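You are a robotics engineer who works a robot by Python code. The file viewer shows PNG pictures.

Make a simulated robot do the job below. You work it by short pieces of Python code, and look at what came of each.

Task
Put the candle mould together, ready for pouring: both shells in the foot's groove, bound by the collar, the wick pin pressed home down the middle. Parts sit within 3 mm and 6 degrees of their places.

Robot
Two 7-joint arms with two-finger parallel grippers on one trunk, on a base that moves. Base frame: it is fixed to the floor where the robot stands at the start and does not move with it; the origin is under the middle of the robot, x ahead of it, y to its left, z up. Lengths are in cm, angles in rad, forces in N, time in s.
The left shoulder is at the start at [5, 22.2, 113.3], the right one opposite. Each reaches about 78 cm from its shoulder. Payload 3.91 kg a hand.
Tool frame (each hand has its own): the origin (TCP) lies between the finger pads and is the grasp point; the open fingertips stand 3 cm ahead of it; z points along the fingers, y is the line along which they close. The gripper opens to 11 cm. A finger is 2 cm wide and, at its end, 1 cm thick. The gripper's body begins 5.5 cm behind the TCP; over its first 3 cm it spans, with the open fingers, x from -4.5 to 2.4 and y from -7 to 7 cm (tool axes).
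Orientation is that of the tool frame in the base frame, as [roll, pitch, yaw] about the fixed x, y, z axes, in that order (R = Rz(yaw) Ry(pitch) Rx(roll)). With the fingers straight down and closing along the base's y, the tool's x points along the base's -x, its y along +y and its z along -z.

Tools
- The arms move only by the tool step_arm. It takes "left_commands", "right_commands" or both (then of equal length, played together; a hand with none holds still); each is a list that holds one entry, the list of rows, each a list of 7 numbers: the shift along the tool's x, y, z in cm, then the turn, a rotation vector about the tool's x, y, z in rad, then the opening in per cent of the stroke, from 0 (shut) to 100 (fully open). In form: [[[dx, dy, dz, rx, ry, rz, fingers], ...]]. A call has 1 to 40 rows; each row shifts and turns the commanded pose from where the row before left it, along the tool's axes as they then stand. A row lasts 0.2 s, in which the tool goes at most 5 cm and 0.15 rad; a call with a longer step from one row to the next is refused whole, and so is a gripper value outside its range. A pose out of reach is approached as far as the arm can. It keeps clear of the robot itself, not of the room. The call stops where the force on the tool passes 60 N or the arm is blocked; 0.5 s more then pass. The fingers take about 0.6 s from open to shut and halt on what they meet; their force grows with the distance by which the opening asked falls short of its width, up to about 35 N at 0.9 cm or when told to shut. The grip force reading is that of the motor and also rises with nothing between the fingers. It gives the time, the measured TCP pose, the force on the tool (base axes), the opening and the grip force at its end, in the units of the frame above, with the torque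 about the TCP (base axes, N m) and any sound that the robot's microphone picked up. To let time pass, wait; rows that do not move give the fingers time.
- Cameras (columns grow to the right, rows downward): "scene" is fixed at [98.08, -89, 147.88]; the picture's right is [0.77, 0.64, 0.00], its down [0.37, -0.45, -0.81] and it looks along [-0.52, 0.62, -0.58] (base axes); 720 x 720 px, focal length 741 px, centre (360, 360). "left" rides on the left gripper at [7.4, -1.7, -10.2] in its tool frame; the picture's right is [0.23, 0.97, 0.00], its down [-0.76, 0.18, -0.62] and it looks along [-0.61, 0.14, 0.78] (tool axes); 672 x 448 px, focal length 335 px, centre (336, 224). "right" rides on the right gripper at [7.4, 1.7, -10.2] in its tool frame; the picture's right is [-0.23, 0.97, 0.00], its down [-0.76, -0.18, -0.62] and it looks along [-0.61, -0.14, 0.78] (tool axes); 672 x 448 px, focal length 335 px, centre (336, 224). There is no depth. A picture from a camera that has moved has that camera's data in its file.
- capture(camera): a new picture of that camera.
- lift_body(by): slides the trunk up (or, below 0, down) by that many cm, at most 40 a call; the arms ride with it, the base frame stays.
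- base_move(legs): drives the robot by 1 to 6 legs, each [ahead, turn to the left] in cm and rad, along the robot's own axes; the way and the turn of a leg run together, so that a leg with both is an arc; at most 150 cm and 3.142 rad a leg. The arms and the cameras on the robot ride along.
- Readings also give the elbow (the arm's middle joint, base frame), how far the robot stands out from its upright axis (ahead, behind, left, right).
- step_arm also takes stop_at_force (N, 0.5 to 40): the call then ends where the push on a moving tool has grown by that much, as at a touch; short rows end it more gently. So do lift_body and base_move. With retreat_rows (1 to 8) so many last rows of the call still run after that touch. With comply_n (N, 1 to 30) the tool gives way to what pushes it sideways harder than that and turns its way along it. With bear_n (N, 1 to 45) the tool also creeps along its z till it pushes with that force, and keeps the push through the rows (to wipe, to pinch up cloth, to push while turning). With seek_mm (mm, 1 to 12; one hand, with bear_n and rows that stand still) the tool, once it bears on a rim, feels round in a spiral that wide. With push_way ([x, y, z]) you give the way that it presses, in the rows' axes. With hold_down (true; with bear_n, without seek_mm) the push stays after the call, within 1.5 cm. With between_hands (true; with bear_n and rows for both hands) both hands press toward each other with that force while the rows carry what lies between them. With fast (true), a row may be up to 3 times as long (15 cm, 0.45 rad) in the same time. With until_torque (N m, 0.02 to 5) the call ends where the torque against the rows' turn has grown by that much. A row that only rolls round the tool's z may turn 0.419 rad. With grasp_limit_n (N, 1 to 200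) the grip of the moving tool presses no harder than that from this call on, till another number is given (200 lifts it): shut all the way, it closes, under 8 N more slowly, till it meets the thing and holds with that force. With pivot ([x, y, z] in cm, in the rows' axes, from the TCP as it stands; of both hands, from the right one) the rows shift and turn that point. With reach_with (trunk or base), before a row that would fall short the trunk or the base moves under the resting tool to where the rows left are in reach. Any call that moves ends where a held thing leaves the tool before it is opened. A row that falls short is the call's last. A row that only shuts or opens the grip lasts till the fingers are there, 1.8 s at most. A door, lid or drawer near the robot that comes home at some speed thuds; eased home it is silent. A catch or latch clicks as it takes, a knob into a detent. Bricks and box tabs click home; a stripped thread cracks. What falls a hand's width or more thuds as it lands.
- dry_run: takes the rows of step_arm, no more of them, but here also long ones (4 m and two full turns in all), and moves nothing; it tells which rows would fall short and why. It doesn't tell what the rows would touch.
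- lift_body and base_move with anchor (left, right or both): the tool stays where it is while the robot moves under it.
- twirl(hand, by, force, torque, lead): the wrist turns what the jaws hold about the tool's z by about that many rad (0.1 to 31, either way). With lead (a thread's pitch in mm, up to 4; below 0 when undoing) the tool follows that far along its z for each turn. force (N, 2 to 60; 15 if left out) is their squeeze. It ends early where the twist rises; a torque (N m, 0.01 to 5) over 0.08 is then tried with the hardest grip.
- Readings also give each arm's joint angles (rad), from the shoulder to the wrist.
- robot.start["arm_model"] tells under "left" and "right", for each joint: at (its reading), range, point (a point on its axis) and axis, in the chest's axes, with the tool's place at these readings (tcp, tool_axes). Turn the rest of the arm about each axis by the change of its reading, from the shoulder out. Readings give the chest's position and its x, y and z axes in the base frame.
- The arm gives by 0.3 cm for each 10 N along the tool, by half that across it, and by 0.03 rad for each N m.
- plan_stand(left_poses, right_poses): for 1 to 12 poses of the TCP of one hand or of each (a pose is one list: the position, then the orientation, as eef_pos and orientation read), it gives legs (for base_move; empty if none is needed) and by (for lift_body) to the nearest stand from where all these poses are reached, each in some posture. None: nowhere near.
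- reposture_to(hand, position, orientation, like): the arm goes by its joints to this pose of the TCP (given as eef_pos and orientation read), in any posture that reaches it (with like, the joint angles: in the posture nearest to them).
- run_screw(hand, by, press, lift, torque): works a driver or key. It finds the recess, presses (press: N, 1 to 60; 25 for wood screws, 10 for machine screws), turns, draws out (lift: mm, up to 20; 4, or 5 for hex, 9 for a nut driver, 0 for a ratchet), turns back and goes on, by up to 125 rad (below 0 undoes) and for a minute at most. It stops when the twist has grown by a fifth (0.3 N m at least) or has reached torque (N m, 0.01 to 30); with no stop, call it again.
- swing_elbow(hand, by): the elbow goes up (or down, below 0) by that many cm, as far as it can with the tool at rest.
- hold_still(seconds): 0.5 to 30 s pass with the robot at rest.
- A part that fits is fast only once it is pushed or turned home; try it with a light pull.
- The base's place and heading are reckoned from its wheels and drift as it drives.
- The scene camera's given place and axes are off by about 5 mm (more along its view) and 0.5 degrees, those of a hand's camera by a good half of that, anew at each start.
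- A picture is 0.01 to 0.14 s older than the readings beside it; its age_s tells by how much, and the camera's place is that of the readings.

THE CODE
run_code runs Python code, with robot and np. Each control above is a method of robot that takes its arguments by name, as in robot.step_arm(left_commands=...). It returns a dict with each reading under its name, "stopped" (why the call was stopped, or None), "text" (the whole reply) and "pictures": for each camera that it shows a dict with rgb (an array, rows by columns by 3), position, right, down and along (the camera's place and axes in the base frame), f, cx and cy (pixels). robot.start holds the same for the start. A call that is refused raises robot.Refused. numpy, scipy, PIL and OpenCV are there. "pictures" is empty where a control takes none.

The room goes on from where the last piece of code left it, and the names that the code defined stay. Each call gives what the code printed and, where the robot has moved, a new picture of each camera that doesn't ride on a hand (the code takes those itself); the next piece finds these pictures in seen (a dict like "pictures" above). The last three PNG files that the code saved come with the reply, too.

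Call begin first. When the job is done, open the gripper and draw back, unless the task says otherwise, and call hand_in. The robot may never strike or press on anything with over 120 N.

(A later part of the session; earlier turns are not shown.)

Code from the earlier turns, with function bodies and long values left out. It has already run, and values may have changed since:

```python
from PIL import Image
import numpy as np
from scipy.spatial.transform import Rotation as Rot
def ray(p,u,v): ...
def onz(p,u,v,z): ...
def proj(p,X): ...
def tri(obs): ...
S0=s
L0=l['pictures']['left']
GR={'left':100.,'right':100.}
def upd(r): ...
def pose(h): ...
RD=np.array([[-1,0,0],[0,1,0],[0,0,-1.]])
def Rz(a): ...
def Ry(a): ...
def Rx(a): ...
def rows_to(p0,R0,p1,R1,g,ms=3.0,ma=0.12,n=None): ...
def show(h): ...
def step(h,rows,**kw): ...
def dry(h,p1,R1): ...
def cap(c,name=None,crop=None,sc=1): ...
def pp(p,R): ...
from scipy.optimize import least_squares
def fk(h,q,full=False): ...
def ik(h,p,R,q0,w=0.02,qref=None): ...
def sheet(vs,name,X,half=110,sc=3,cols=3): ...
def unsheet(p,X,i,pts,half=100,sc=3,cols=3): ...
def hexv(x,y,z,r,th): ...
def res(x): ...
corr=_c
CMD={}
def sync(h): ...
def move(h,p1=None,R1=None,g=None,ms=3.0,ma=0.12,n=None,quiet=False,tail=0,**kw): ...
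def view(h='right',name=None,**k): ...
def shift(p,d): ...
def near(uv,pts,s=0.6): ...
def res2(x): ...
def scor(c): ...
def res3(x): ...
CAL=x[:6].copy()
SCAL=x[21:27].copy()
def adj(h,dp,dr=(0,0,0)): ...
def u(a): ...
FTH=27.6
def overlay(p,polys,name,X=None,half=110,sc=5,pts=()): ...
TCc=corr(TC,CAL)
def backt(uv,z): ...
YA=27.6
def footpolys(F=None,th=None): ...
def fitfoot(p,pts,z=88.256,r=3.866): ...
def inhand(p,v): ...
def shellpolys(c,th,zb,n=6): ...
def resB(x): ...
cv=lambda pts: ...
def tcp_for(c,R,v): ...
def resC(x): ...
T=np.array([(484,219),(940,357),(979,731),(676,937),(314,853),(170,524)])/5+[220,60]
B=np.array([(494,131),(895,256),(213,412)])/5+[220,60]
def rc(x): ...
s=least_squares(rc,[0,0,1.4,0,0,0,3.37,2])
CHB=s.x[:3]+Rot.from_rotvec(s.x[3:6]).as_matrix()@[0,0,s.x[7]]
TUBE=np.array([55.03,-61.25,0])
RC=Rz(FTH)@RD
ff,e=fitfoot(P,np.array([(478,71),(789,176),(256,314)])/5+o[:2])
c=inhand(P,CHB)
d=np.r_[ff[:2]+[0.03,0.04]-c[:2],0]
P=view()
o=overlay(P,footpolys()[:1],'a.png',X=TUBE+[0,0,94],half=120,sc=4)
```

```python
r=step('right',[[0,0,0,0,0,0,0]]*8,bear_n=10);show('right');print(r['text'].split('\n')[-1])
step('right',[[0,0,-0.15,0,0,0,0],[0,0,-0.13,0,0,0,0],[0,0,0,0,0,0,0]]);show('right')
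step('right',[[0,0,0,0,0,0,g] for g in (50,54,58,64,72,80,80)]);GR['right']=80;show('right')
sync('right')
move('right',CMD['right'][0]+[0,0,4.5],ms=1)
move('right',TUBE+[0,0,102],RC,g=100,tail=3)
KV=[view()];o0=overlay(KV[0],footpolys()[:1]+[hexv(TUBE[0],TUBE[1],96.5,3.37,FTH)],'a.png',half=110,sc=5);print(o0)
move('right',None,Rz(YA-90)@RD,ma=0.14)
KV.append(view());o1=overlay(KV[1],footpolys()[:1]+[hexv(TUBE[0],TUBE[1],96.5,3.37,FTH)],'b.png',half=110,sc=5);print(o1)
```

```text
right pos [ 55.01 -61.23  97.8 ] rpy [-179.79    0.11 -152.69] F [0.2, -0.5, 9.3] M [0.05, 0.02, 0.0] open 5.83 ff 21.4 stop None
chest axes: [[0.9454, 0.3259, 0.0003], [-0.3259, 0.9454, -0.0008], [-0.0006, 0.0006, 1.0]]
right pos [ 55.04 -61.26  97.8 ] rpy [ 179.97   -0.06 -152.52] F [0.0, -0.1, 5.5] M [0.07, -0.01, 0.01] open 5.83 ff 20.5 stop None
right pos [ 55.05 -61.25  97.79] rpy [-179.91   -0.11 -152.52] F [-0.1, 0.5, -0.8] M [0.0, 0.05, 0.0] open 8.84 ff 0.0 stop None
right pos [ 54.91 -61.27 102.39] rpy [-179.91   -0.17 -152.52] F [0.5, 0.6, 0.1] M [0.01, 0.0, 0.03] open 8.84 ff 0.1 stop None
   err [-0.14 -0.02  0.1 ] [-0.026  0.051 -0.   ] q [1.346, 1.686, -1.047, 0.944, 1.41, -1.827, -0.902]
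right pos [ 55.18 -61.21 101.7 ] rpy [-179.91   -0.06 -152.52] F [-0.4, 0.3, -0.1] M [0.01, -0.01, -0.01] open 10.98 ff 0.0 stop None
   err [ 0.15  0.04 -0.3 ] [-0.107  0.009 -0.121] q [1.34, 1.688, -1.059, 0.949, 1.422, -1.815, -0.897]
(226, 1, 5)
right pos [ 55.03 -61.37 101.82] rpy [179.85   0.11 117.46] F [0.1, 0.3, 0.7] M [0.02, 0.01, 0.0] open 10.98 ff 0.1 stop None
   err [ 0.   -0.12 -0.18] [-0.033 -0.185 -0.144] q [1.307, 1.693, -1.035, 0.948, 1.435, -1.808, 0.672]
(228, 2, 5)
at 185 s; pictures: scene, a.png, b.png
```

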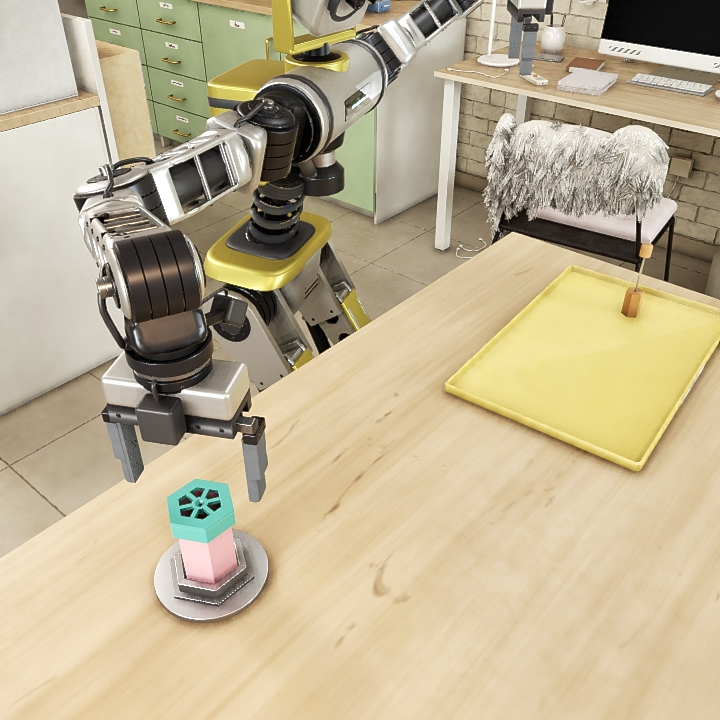

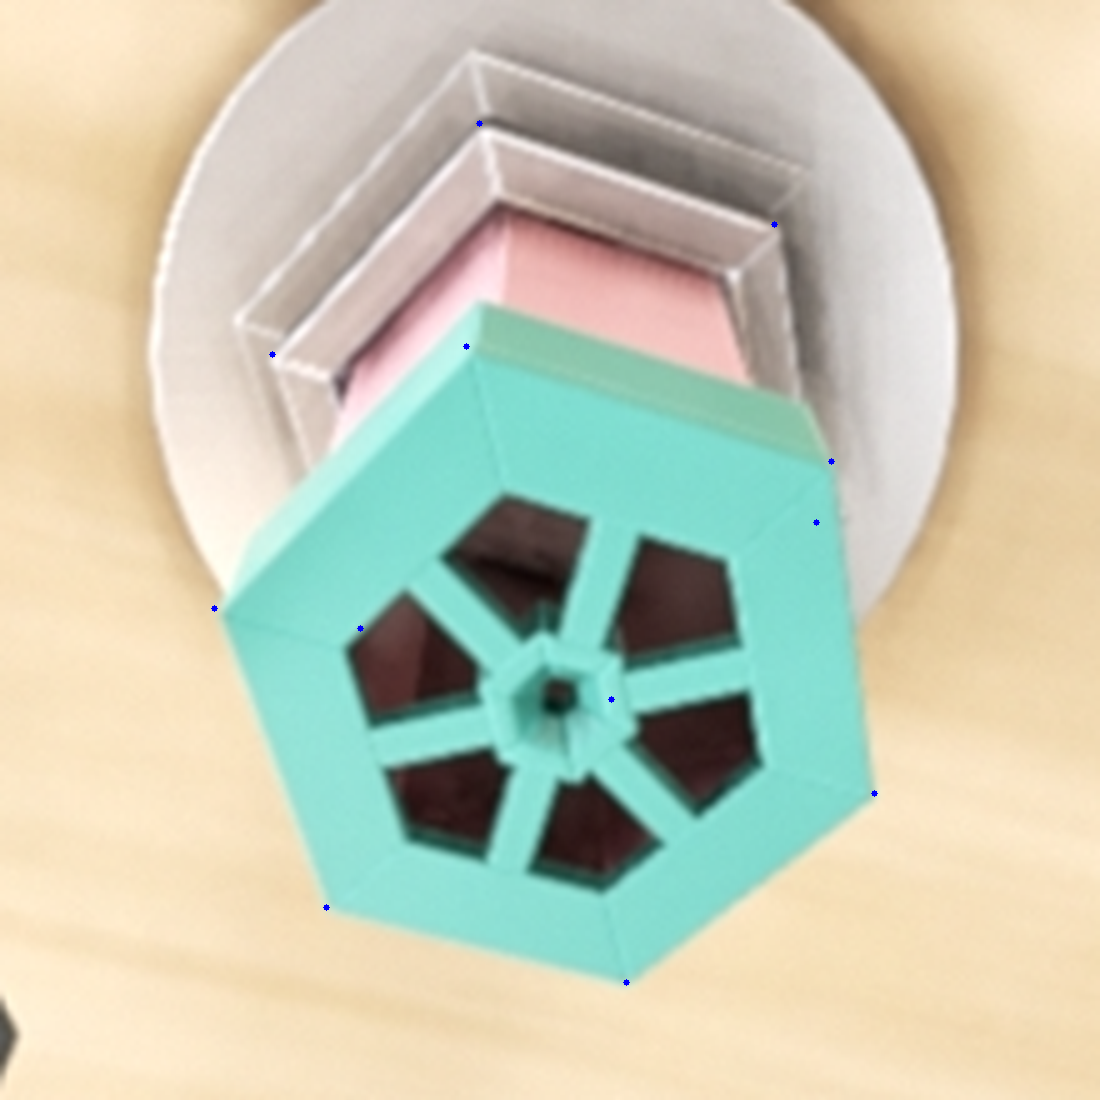

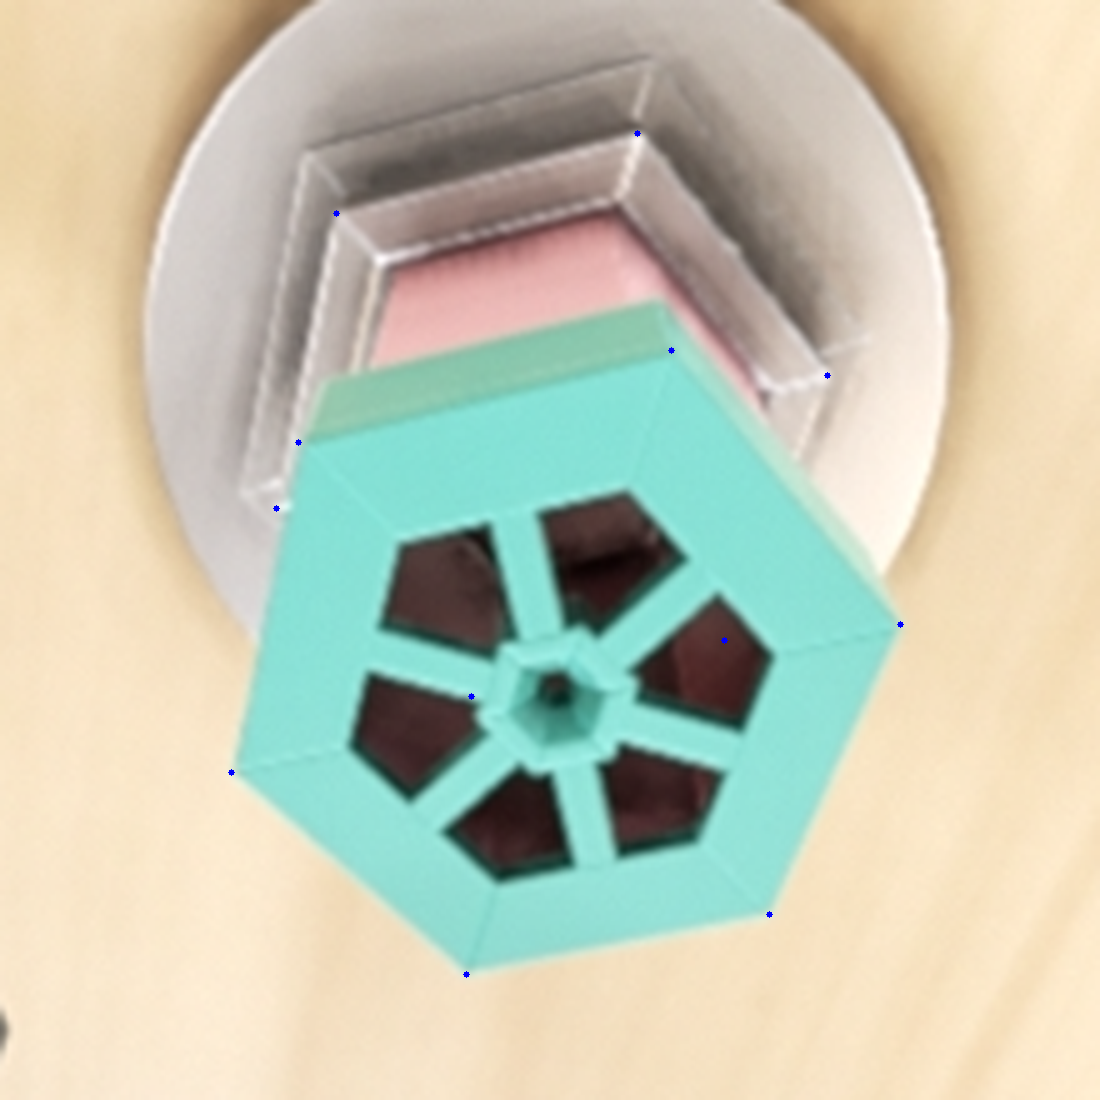

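```python
r=upd(robot.lift_body(by=6));print(r['text'])
sync('right');sync('left')
print(tri([(S0,646,251),(L0,364,292)]), onz(scor(SCAL),635,290,90.5))
move('right',[62,-35,109],Rz(20)@RD)
dry('right',[66.5,13,108],Rz(50)@RD)
```

```text
clock: 186.4
left_eef_pos: [29.98, 37.98, 122.05]
left_orientation: [-3.14, 0.003, -2.444]
left_force: [-0.6, 0.2, 0.3]
left_moment: [0.05, -0.01, 0.02]
left_opening: 10.98
left_finger_force: 0.1
left_joint angles: [2.325, 1.18, -1.628, 1.995, -1.011, 2.012, -1.841]
left_elbow: [7.92, 51.14, 127.72]
right_eef_pos: [54.99, -61.19, 107.96]
right_orientation: [3.141, 0.002, 2.052]
right_force: [0.8, -0.3, 0.8]
right_moment: [-0.01, 0.0, 0.01]
right_opening: 10.98
right_finger_force: 0.1
right_joint angles: [1.356, 1.688, -1.065, 0.948, 1.417, -1.82, 0.667]
right_elbow: [30.29, -47.92, 120.1]
trunk travel left (down, up): [-43.1, 5.2]
robot x, y, heading: [9.91, -0.07, 0.326]
stands out: [36.0, 29.3, 55.3, 77.4]
chest position: [10.09, -0.05, 118.85]
chest axes: [[0.9454, 0.3259, -0.0001], [-0.3259, 0.9454, 0.0001], [0.0001, 0.0, 1.0]]
(array([67.79 , 13.938, 96.759]), [array([ 0.2, -0.1]), array([-0.1, -0.2])]) [67.149 14.008 90.5  ]
right pos [ 62.   -34.99 109.21] rpy [ 179.85   -0.06 -159.8 ] F [0.3, -0.3, -0.7] M [0.0, -0.05, 0.03] open 10.98 ff 0.0 stop None
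   err [0.   0.01 0.21] [0.12  0.105 0.202] q [1.34, 1.449, -1.007, 1.588, 1.548, -1.908, 0.106]
every row is in reach
at 189 s; pictures: scene
```

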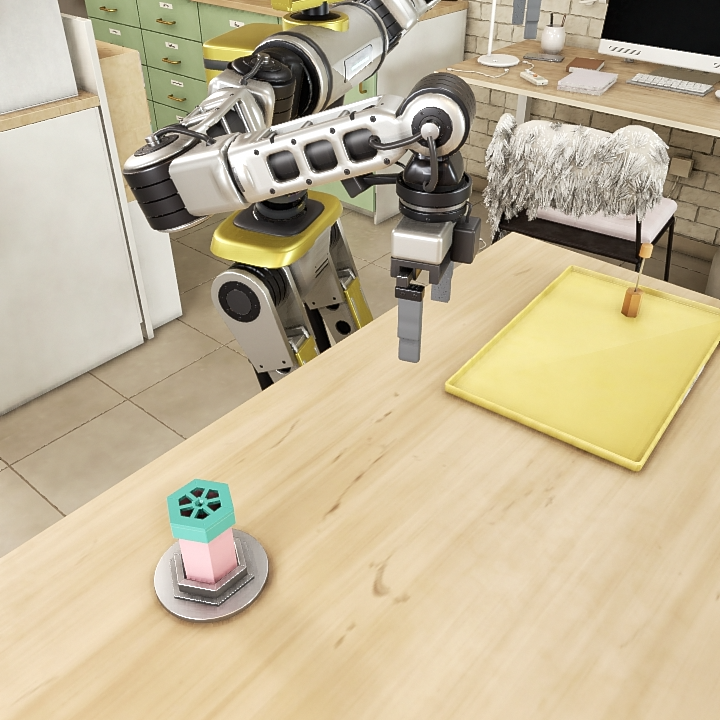

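```python
move('right',[66.5,13,108],Rz(50)@RD)
PV=[view()]
for yaw in (-10,50,110):
    move('right',[67.2,13.8,104.5],Rz(yaw)@RD,ma=0.14);PV.append(view())
XP=[67.4,14,95]
sheet(PV,'a.png',XP,half=85,sc=4,cols=2)
Sx=cap('scene','b.png',crop=(600,230,680,330),sc=10)
```

```text
right pos [ 66.2   12.99 108.07] rpy [ 179.91   -0.11 -129.72] F [0.6, 0.3, 0.7] M [-0.03, 0.03, 0.04] open 10.98 ff 0.1 stop None
   err [-0.3  -0.01  0.07] [-0.029  0.143  0.282] q [1.644, 0.099, -1.393, 0.815, 1.499, -1.756, 0.171]
right pos [ 67.01  13.66 104.63] rpy [-179.91   -0.06  170.17] F [0.3, 0.0, -1.0] M [0.0, 0.02, -0.04] open 10.98 ff 0.2 stop None
   err [-0.19 -0.14  0.13] [-0.08   0.072  0.169] q [1.559, 0.054, -1.36, 0.74, 1.405, -1.705, 1.176]
right pos [ 66.98  13.67 104.7 ] rpy [-179.91    0.   -129.49] F [-0.2, 0.8, 0.3] M [0.0, 0.01, 0.0] open 10.98 ff 0.1 stop None
   err [-0.22 -0.13  0.2 ] [-0.058 -0.07   0.512] q [1.553, 0.056, -1.344, 0.744, 1.391, -1.709, 0.126]
right pos [ 66.95  13.69 104.69] rpy [179.91   0.06 -69.67] F [0.0, 0.6, -0.5] M [-0.04, 0.04, -0.01] open 10.98 ff 0.0 stop None
   err [-0.25 -0.11  0.19] [0.022 0.105 0.328] q [1.55, 0.058, -1.354, 0.744, 1.4, -1.7, -0.918]
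at 201 s; pictures: scene, a.png, b.png
```

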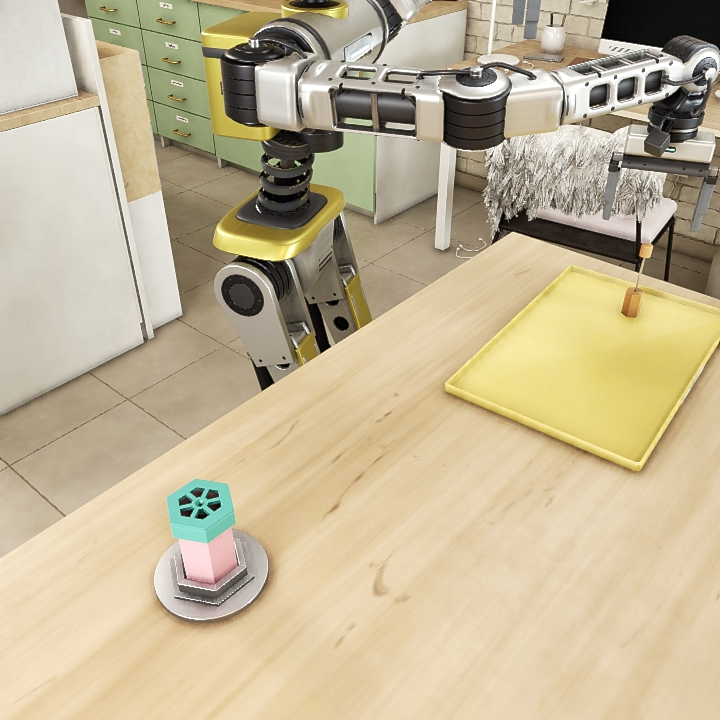

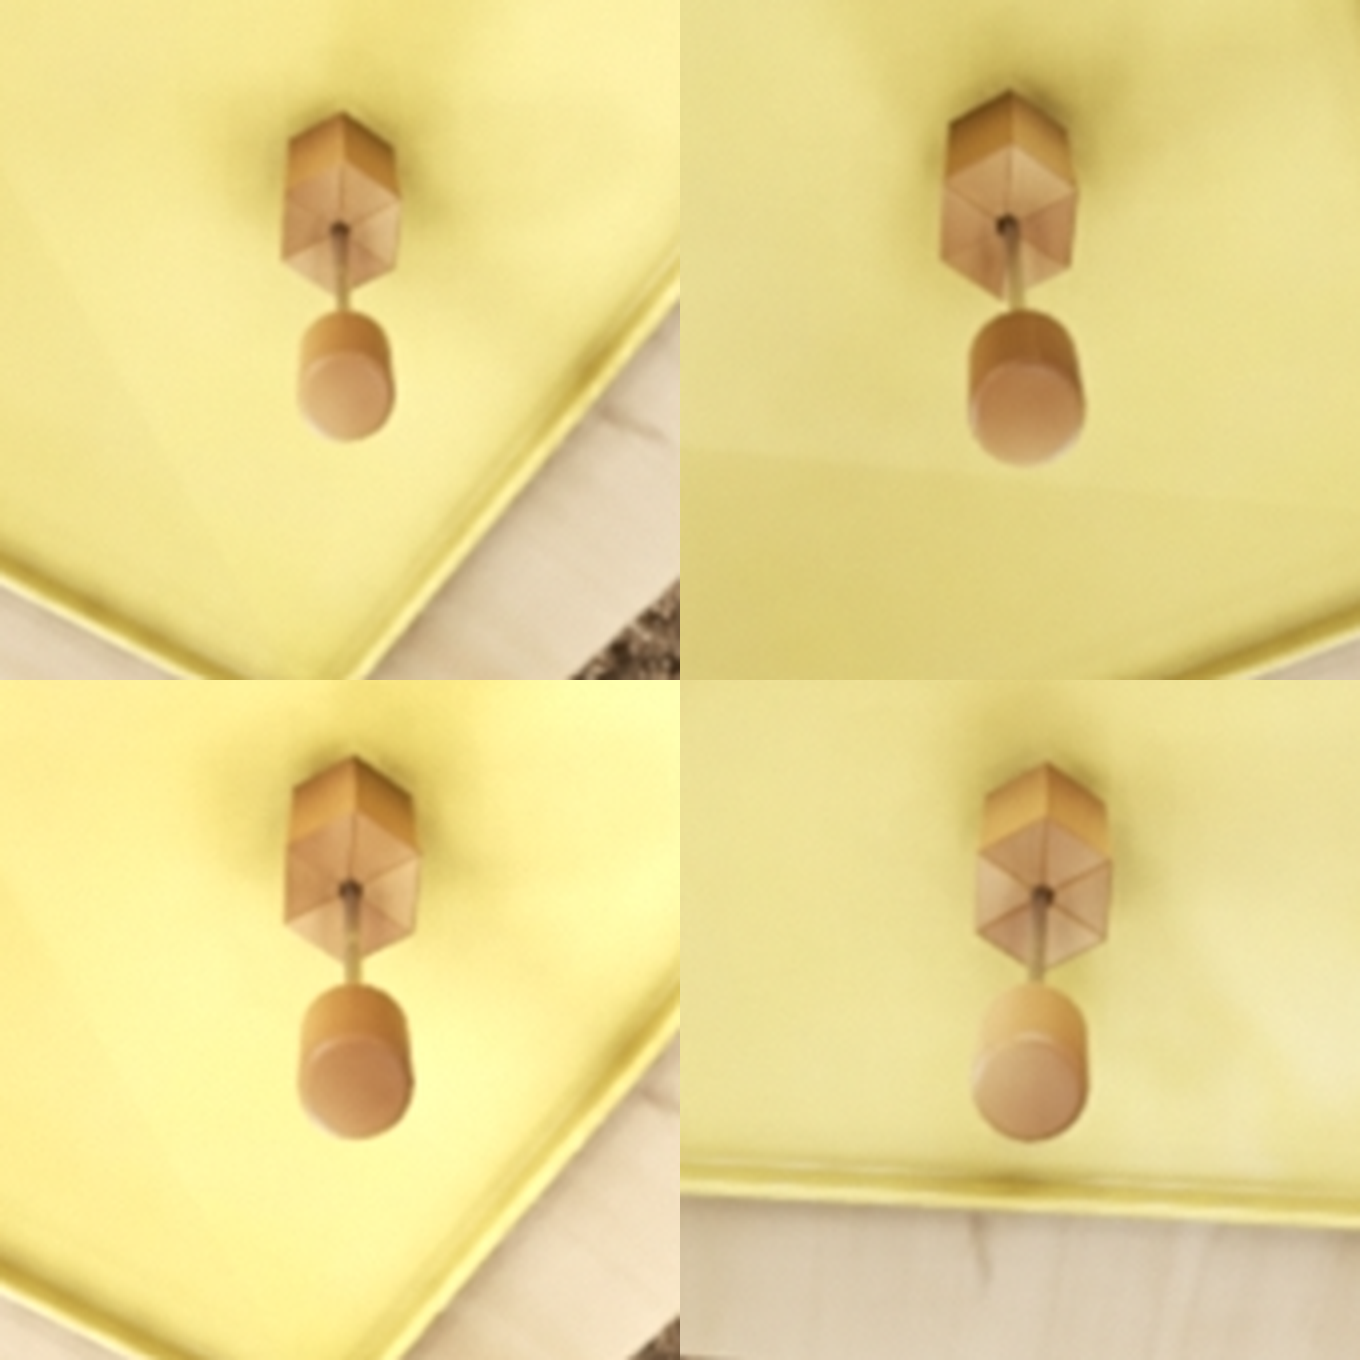

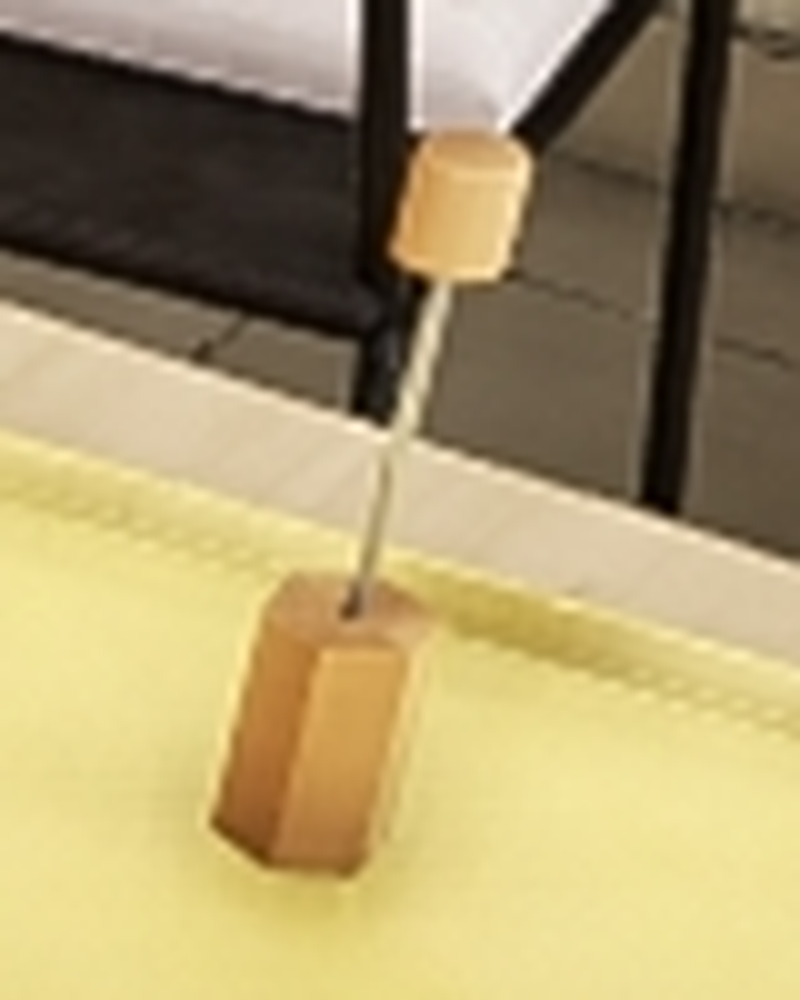

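```python
k=dict(half=85,sc=4,cols=2)
def trip(pts): return tri([(corr(PV[i],CAL),*unsheet(PV[i],XP,i,[q],**k)[0]) for i,q in enumerate(pts)])
HT,e=trip([(347,396),(1027,412),(356,1086),(1031,1087)]);print(HT,e)
HH,e=trip([(340,230),(1007,225),(350,889),(1043,895)]);print(HH,e)
q=corr(PV[2],CAL);dep=(HT-q['position'])@q['along'];print('head dia',116/4*dep/q['f'])
s=scor(SCAL);print((proj(s,HT)-[600,230])*10,(proj(s,HT-[0,0,2])-[600,230])*10,(proj(s,HH)-[600,230])*10,(proj(s,np.r_[HH[:2],86.3])-[600,230])*10)
ax=(HT-HH)/np.linalg.norm(HT-HH);print(ax,np.degrees(np.arccos(ax[2])),np.degrees(np.arctan2(ax[1],ax[0])))
```

```text
[67.338 13.949 98.127] [array([-0.1, -0.6]), array([ 0.4, -0.4]), array([-1.1,  0.4]), array([0.2, 0.7])]
[67.226 13.801 90.363] [array([-0.1, -0.5]), array([ 0.3, -0.4]), array([-0.9,  0.4]), array([0.2, 0.5])]
head dia 1.5338772392974345
[468.462 156.678] [439.337 277.768] [347.746 614.458] [293.869 839.342]
[0.015 0.019 1.   ] 1.3685489992337132 52.60944345263248
at 201 s; pictures: none, as the robot has not moved
```

```python
adj('right',(-0.22,-0.12,0.17),(-0.03,0.06,0.3))
def zalign(R,z):
    a=np.cross(R[:,2],z);n=np.linalg.norm(a)
    return Rot.from_rotvec(a/n*np.arcsin(n)).as_matrix()@R
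RP=zalign(Rz(53)@RD,-ax)
gP=HT+ax*1.72
move('right',gP+ax*2.8,RP,g=32,ma=0.14,tail=3)
step('right',[[0,0,0,0,0,0,32]]*3)
move('right',gP,ms=0.6,stop_at_force=3)
P=view();o=overlay(P,[np.array([HT,HH]),np.array([P['tp']+P['tR']@[0,0,z] for z in(1.72,)])],'a.png',half=110,sc=5);print(o)
Sx=cap('scene','b.png',crop=(600,200,700,330),sc=8)
```

```text
right pos [ 67.39  14.07 102.7 ] rpy [ 179.97   -1.2  -127.31] F [0.5, -0.5, 0.6] M [-0.04, 0.0, 0.0] open 3.57 ff 0.0 stop None
   err [-0.014  0.035  0.054] [ 0.147 -0.08  -0.312] q [1.517, 0.005, -1.344, 0.649, 1.358, -1.682, 0.04]
right pos [67.38 14.02 99.82] rpy [-179.91   -1.2  -127.43] F [-0.2, 0.3, 0.1] M [0.0, -0.03, -0.03] open 3.57 ff 0.0 stop None
   err [ 0.017  0.039 -0.027] [ 0.071 -0.18  -0.424] q [1.464, 0.005, -1.351, 0.646, 1.333, -1.637, 0.038]
(227, 44, 5)
at 206 s; pictures: scene, a.png, b.png
```

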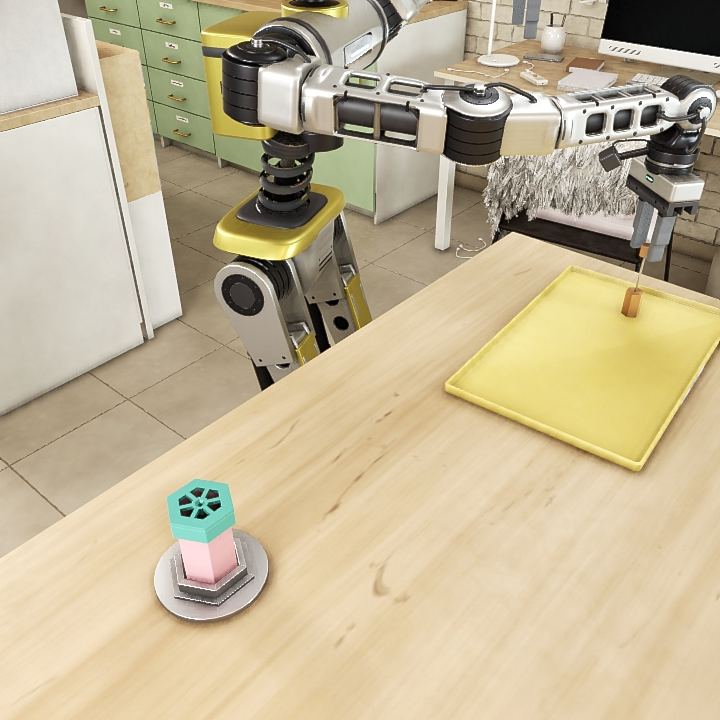

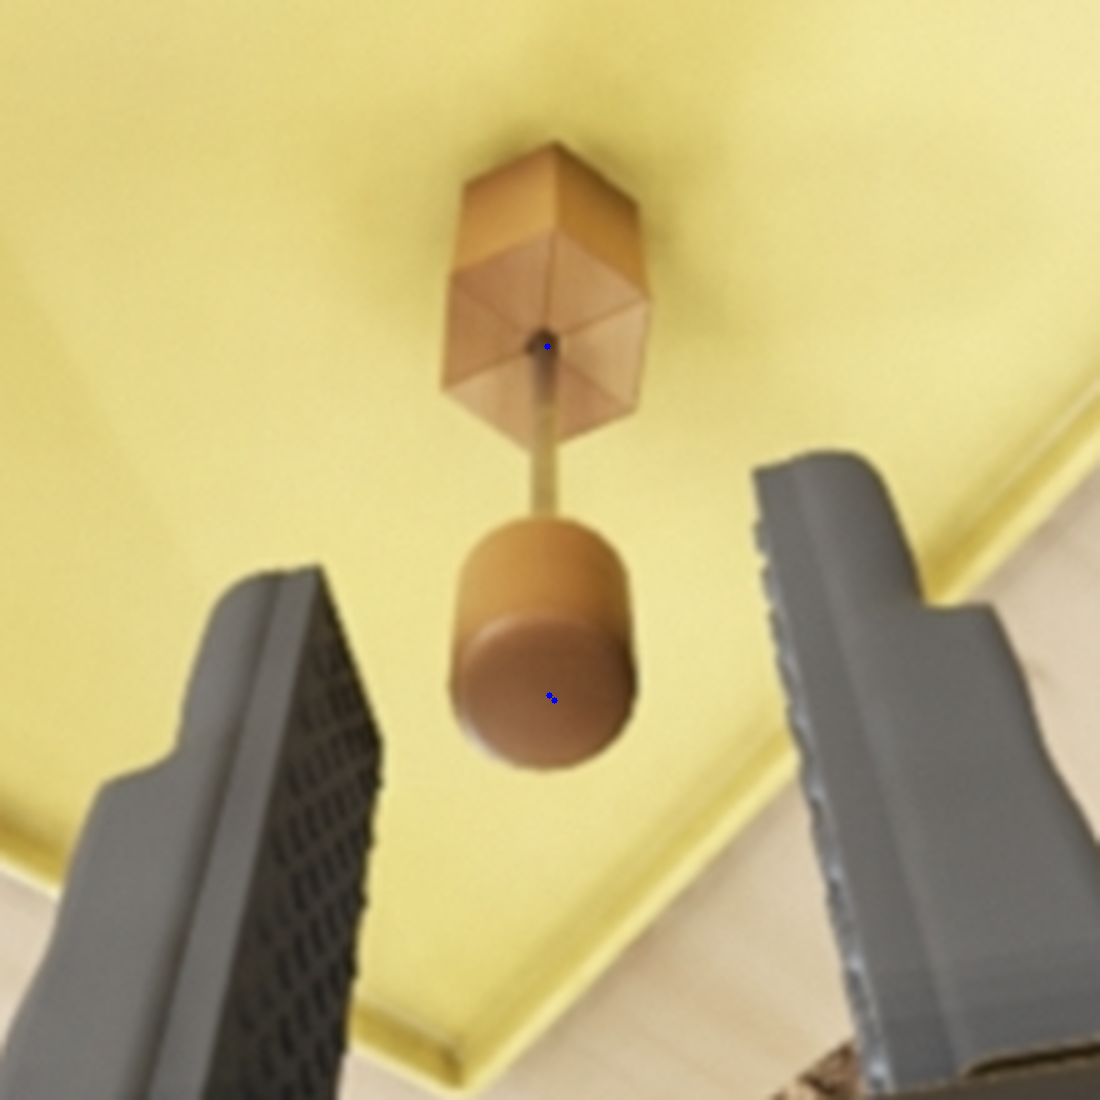

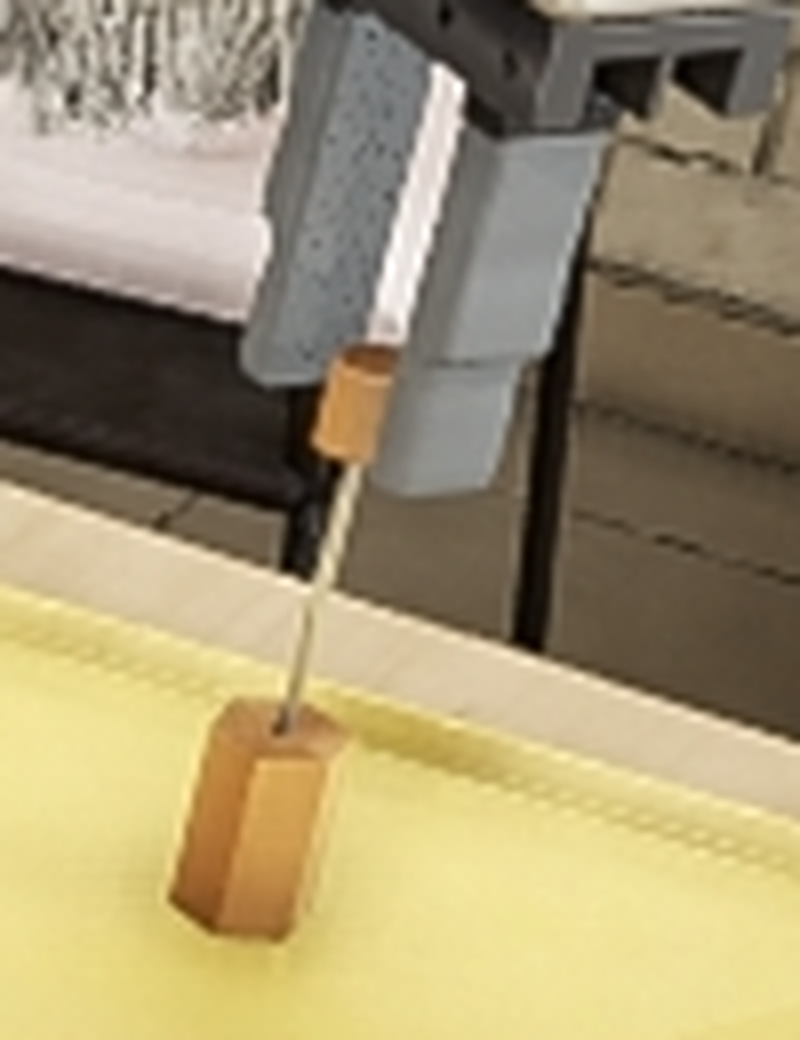

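```python
w=backt(np.array([544,693])/5+o[:2],1.72);print(w)
move('right',CMD['right'][0]+CMD['right'][1]@[np.clip(w[0],-.1,.1),np.clip(w[1],-.1,.1),0],quiet=True)
step('right',[[0,0,0,0,0,0,g] for g in (27,22,18,15,12,8,0,0,0)],grasp_limit_n=25);GR['right']=0;show('right')
P1=view()
move('right',CMD['right'][0]+ax*1.5,ms=0.3,stop_at_force=5)
P2=view()
o_=Image.new('RGB',(1200,900))
for i,p in enumerate((P1,P2)): o_.paste(Image.fromarray(p['rgb']).crop((276,50,396,230)).resize((600,900),Image.LANCZOS),(600*i,0))
o_.save('a.png')
Sx=cap('scene','b.png',crop=(600,200,700,330),sc=8)
```

```text
[ 0.056 -0.123  1.72 ]
right pos [67.44 13.99 99.84] rpy [ 179.97   -1.15 -127.31] F [0.2, -0.4, -0.8] M [-0.01, 0.0, 0.01] open 1.48 ff 20.7 stop None
right pos [ 67.35  14.02 101.46] rpy [ 179.91   -1.09 -127.43] F [0.1, 0.0, -0.4] M [0.0, -0.01, 0.01] open 1.48 ff 21.0 stop None
   err [-0.081  0.115  0.112] [ 0.272 -0.104 -0.428] q [1.489, 0.009, -1.339, 0.649, 1.337, -1.665, 0.037]
at 211 s; pictures: scene, a.png, b.png
```

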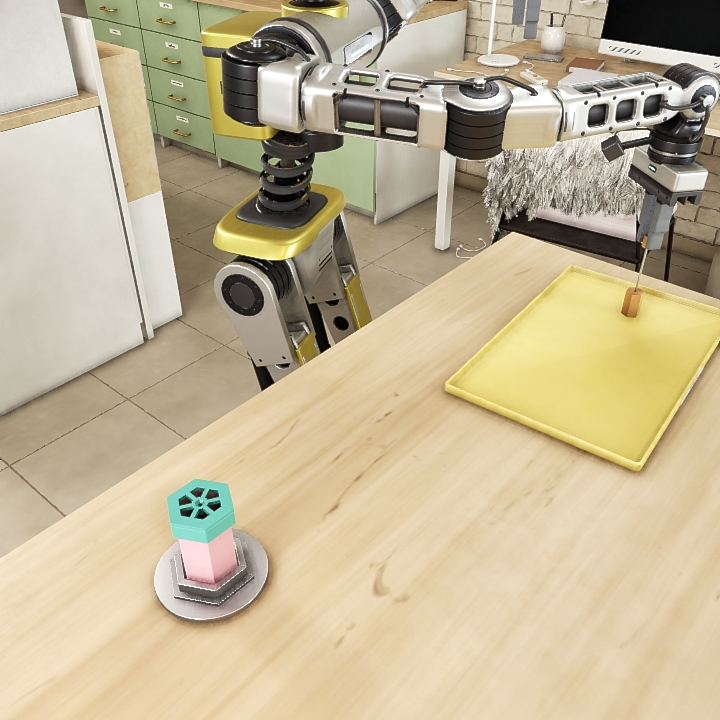

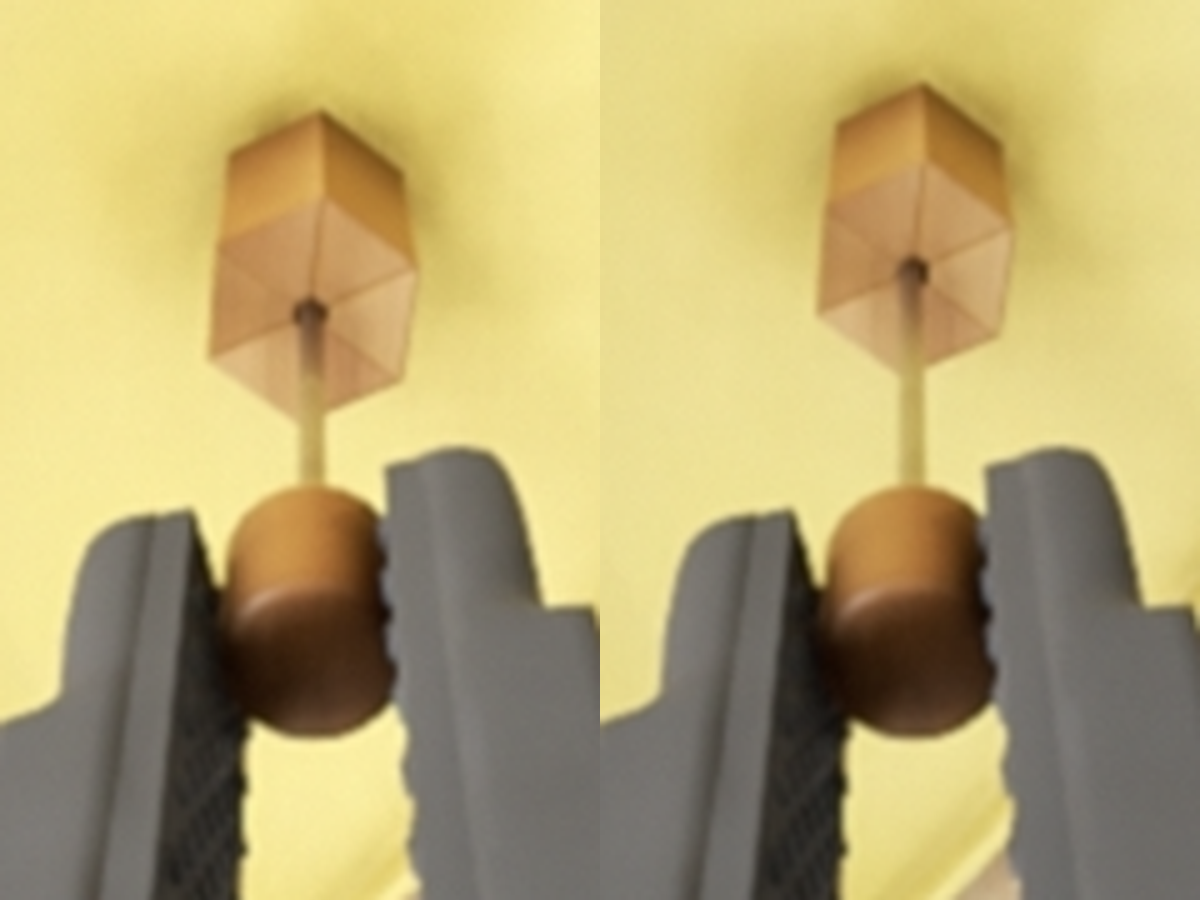

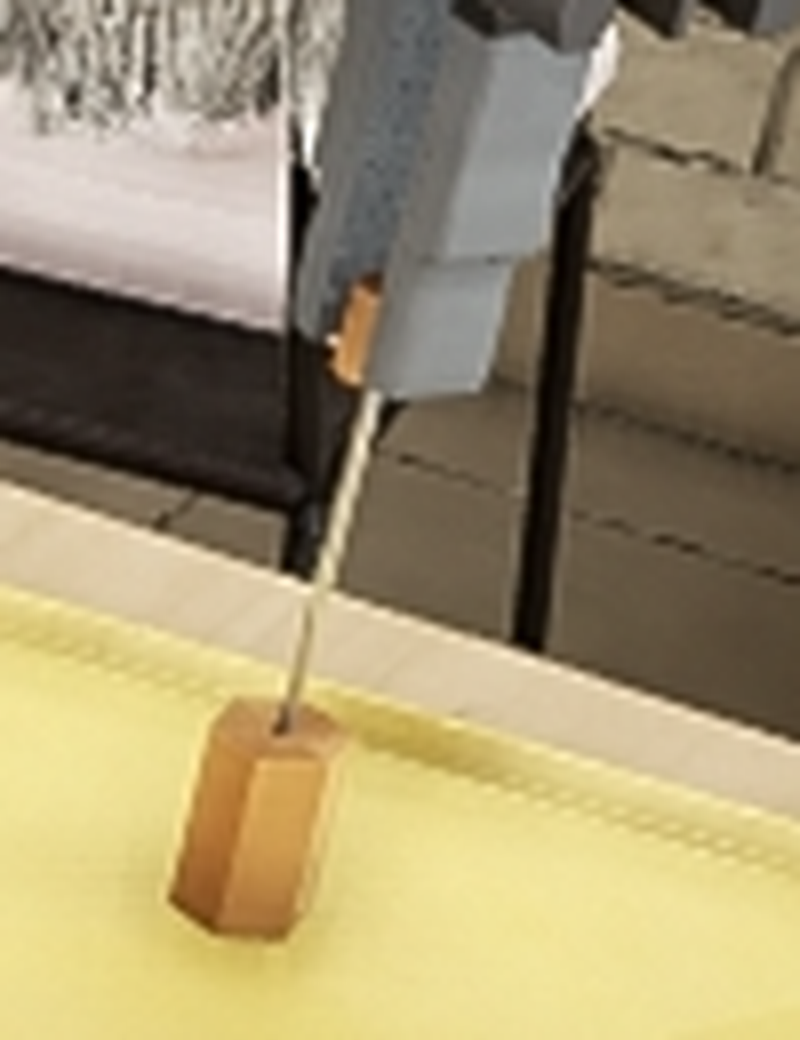

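```python
move('right',CMD['right'][0]+np.array([0.007,0.009,1])*4.0,ms=0.4,stop_at_force=5)
P2=view()
Image.fromarray(P2['rgb']).crop((276,40,396,220)).resize((720,1080),Image.LANCZOS).save('a.png')
Sx=cap('scene','b.png',crop=(600,200,700,330),sc=8)
```

```text
right pos [ 67.42  14.07 105.28] rpy [ 179.91   -1.2  -127.43] F [-0.2, -0.6, -0.7] M [0.03, 0.0, 0.02] open 1.48 ff 20.5 stop None
   err [-0.039  0.129 -0.068] [ 0.181 -0.035 -0.428] q [1.555, -0.003, -1.306, 0.632, 1.346, -1.733, 0.03]
at 214 s; pictures: scene, a.png, b.png
```

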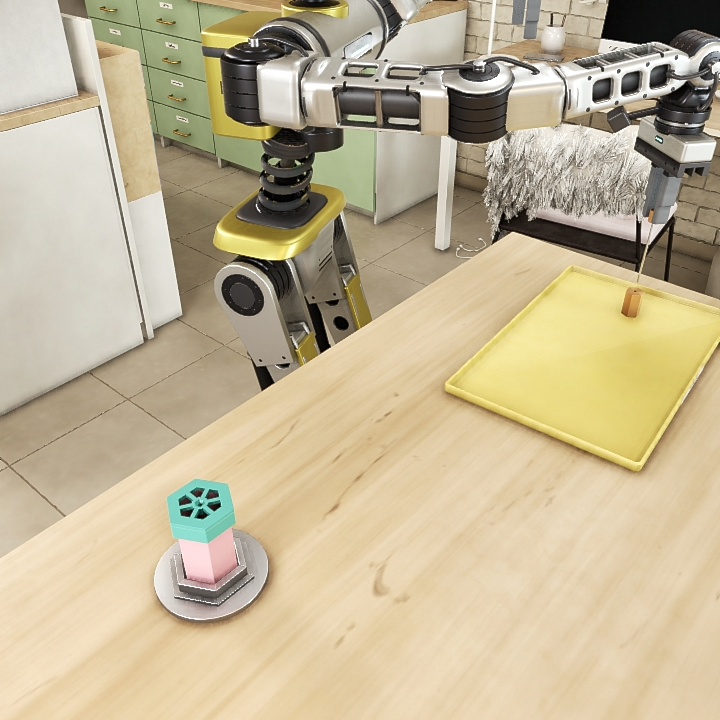

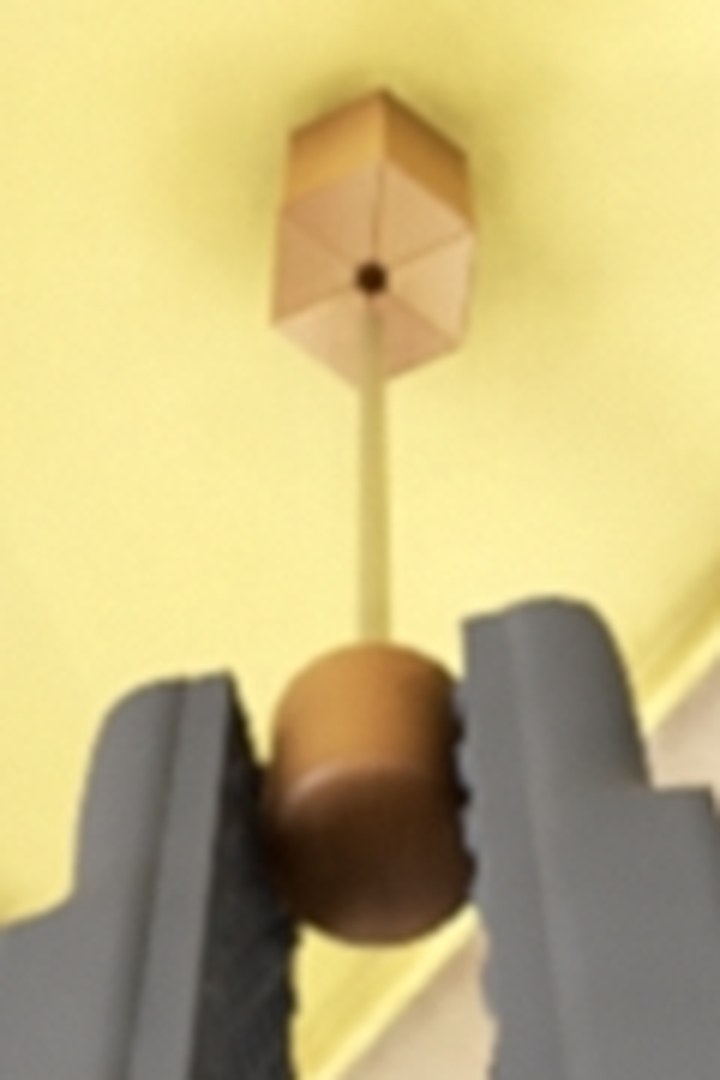

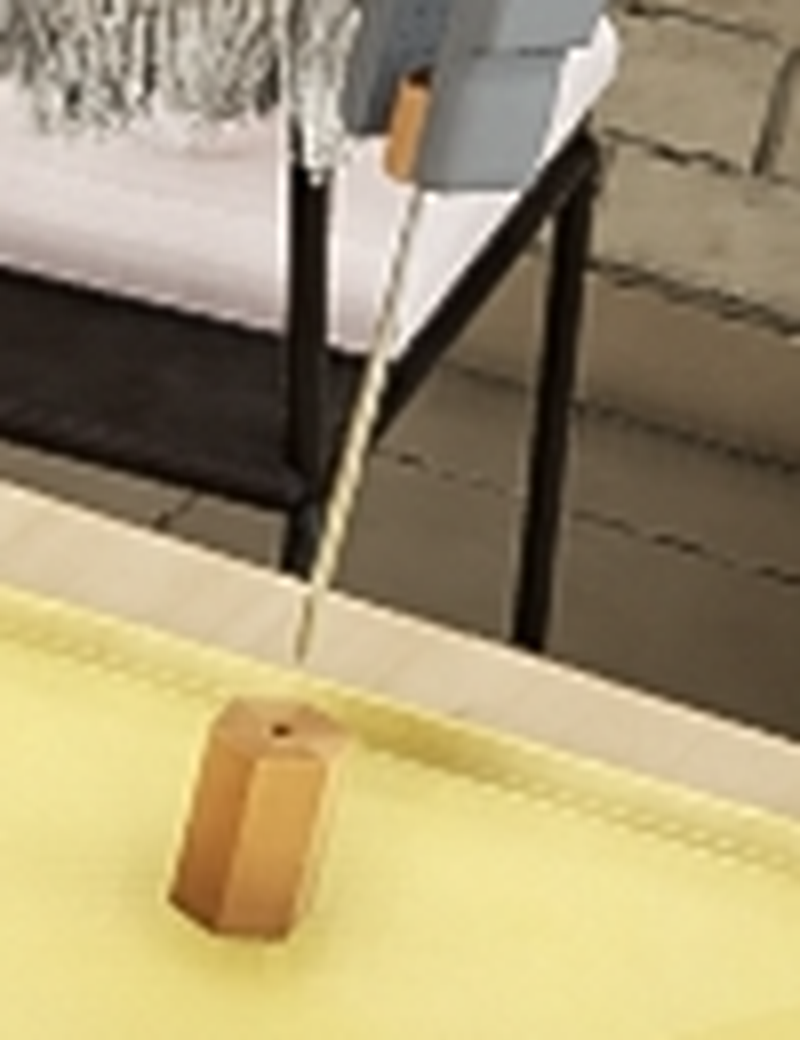

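```python
tipw,e=tri([(scor(SCAL),600+298/8,200+664/8),(corr(P2,CAL),276+371/6,40+306/6)]);print(tipw,e,P2['tR'].T@(tipw-P2['tp']))
adj('right',(-0.02,0.08,0),(0.15,-0.08,-0.3))
RN=Rz(57.3)@RD
move('right',[66.5,12,110],RN,ms=1.5,quiet=True)
dry('right',[61,-35,113],RN)
move('right',[61,-35,113],RN,ms=2.5)
dry('right',TUBE+[0,0,112.5],RN)
```

```text
[67.276 13.758 91.881] [array([-0.2,  0. ]), array([-0.1,  0.6])] [ 0.088 -0.089 13.393]
every row is in reach
right pos [ 60.95 -35.09 112.9 ] rpy [ 179.97   -0.06 -122.5 ] F [-0.6, 0.8, 0.7] M [0.05, 0.03, -0.02] open 1.48 ff 21.4 stop None
   err [-0.05 -0.09 -0.1 ] [-0.03   0.059  0.202] q [1.696, 1.447, -1.285, 1.58, 1.593, -1.981, -0.532]
every row is in reach
at 220 s; pictures: scene
```

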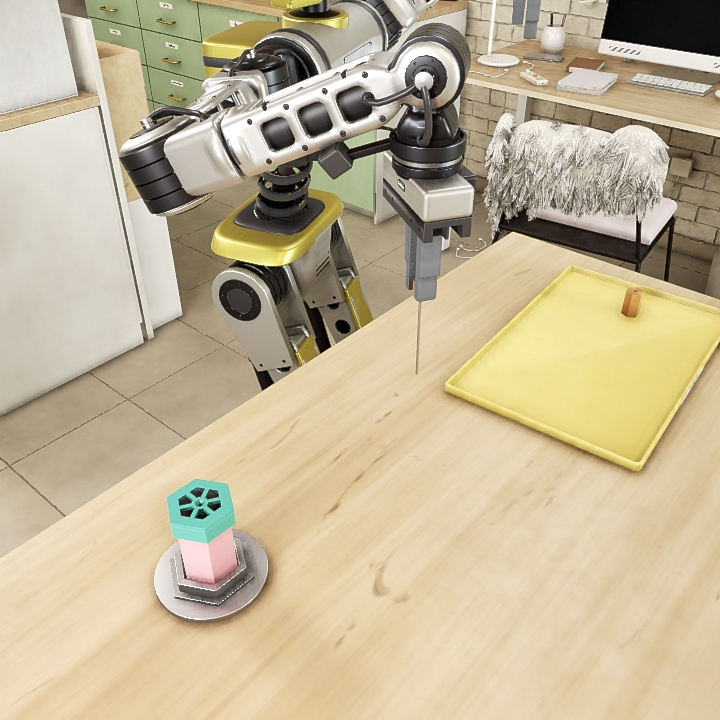

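```python
move('right',TUBE+[0,0,112],RN,ms=2)
NV=[];NS=[]
for yaw in (57.3,-32.7,-122.7,-32.7,57.3):
    move('right',None,Rz(yaw)@RD,ma=0.14);NV.append(view());NS.append(cap('scene'))
o_=Image.new('RGB',(5*350,1120))
for i,p in enumerate(NS): o_.paste(Image.fromarray(p['rgb']).crop((172,365,222,525)).resize((350,1120),Image.LANCZOS),(350*i,0))
o_.save('b.png')
Image.fromarray(NV[-1]['rgb']).crop((266,30,406,220)).resize((840,1140),Image.LANCZOS).save('a.png')
```

```text
right pos [ 55.12 -61.29 112.03] rpy [ 179.97    0.23 -122.5 ] F [-0.3, -0.1, 0.0] M [0.01, -0.01, 0.04] open 1.48 ff 21.1 stop None
   err [ 0.09 -0.04  0.03] [ 0.211 -0.095  0.202] q [1.667, 1.604, -1.108, 0.869, 1.187, -1.986, -1.489]
right pos [ 55.13 -61.26 112.02] rpy [-179.85    0.06 -122.44] F [0.0, 0.8, -0.1] M [0.02, -0.02, 0.02] open 1.48 ff 21.0 stop None
   err [ 0.1  -0.01  0.02] [-0.032 -0.156  0.259] q [1.667, 1.604, -1.108, 0.873, 1.187, -1.986, -1.485]
right pos [ 55.26 -61.32 111.9 ] rpy [-179.85   -0.06  147.54] F [0.5, 0.1, 0.4] M [0.01, 0.0, 0.03] open 1.48 ff 21.2 stop None
   err [ 0.23 -0.07 -0.1 ] [-0.094  0.128  0.237] q [1.606, 1.602, -1.054, 0.871, 1.19, -1.984, 0.089]
right pos [ 55.23 -61.34 111.88] rpy [179.85   0.06  57.41] F [0.2, 1.5, 0.4] M [-0.03, 0.05, -0.02] open 1.48 ff 20.9 stop None
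   err [ 0.2  -0.09 -0.12] [-0.128 -0.094  0.11 ] q [1.548, 1.607, -1.005, 0.874, 1.201, -1.977, 1.662]
right pos [ 55.28 -61.31 111.94] rpy [-179.79    0.11  147.42] F [0.1, -0.2, 0.8] M [0.01, -0.01, 0.0] open 1.48 ff 20.8 stop None
   err [ 0.25 -0.06 -0.06] [-0.235  0.015  0.122] q [1.473, 1.606, -0.934, 0.874, 1.203, -1.977, 0.091]
right pos [ 55.26 -61.34 111.91] rpy [ 179.97    0.23 -122.38] F [0.6, -0.1, -0.5] M [0.02, 0.02, -0.01] open 1.48 ff 20.8 stop None
   err [ 0.23 -0.09 -0.09] [ 0.211 -0.095  0.316] q [1.398, 1.609, -0.866, 0.871, 1.216, -1.972, -1.482]
at 237 s; pictures: scene, b.png, a.png
```

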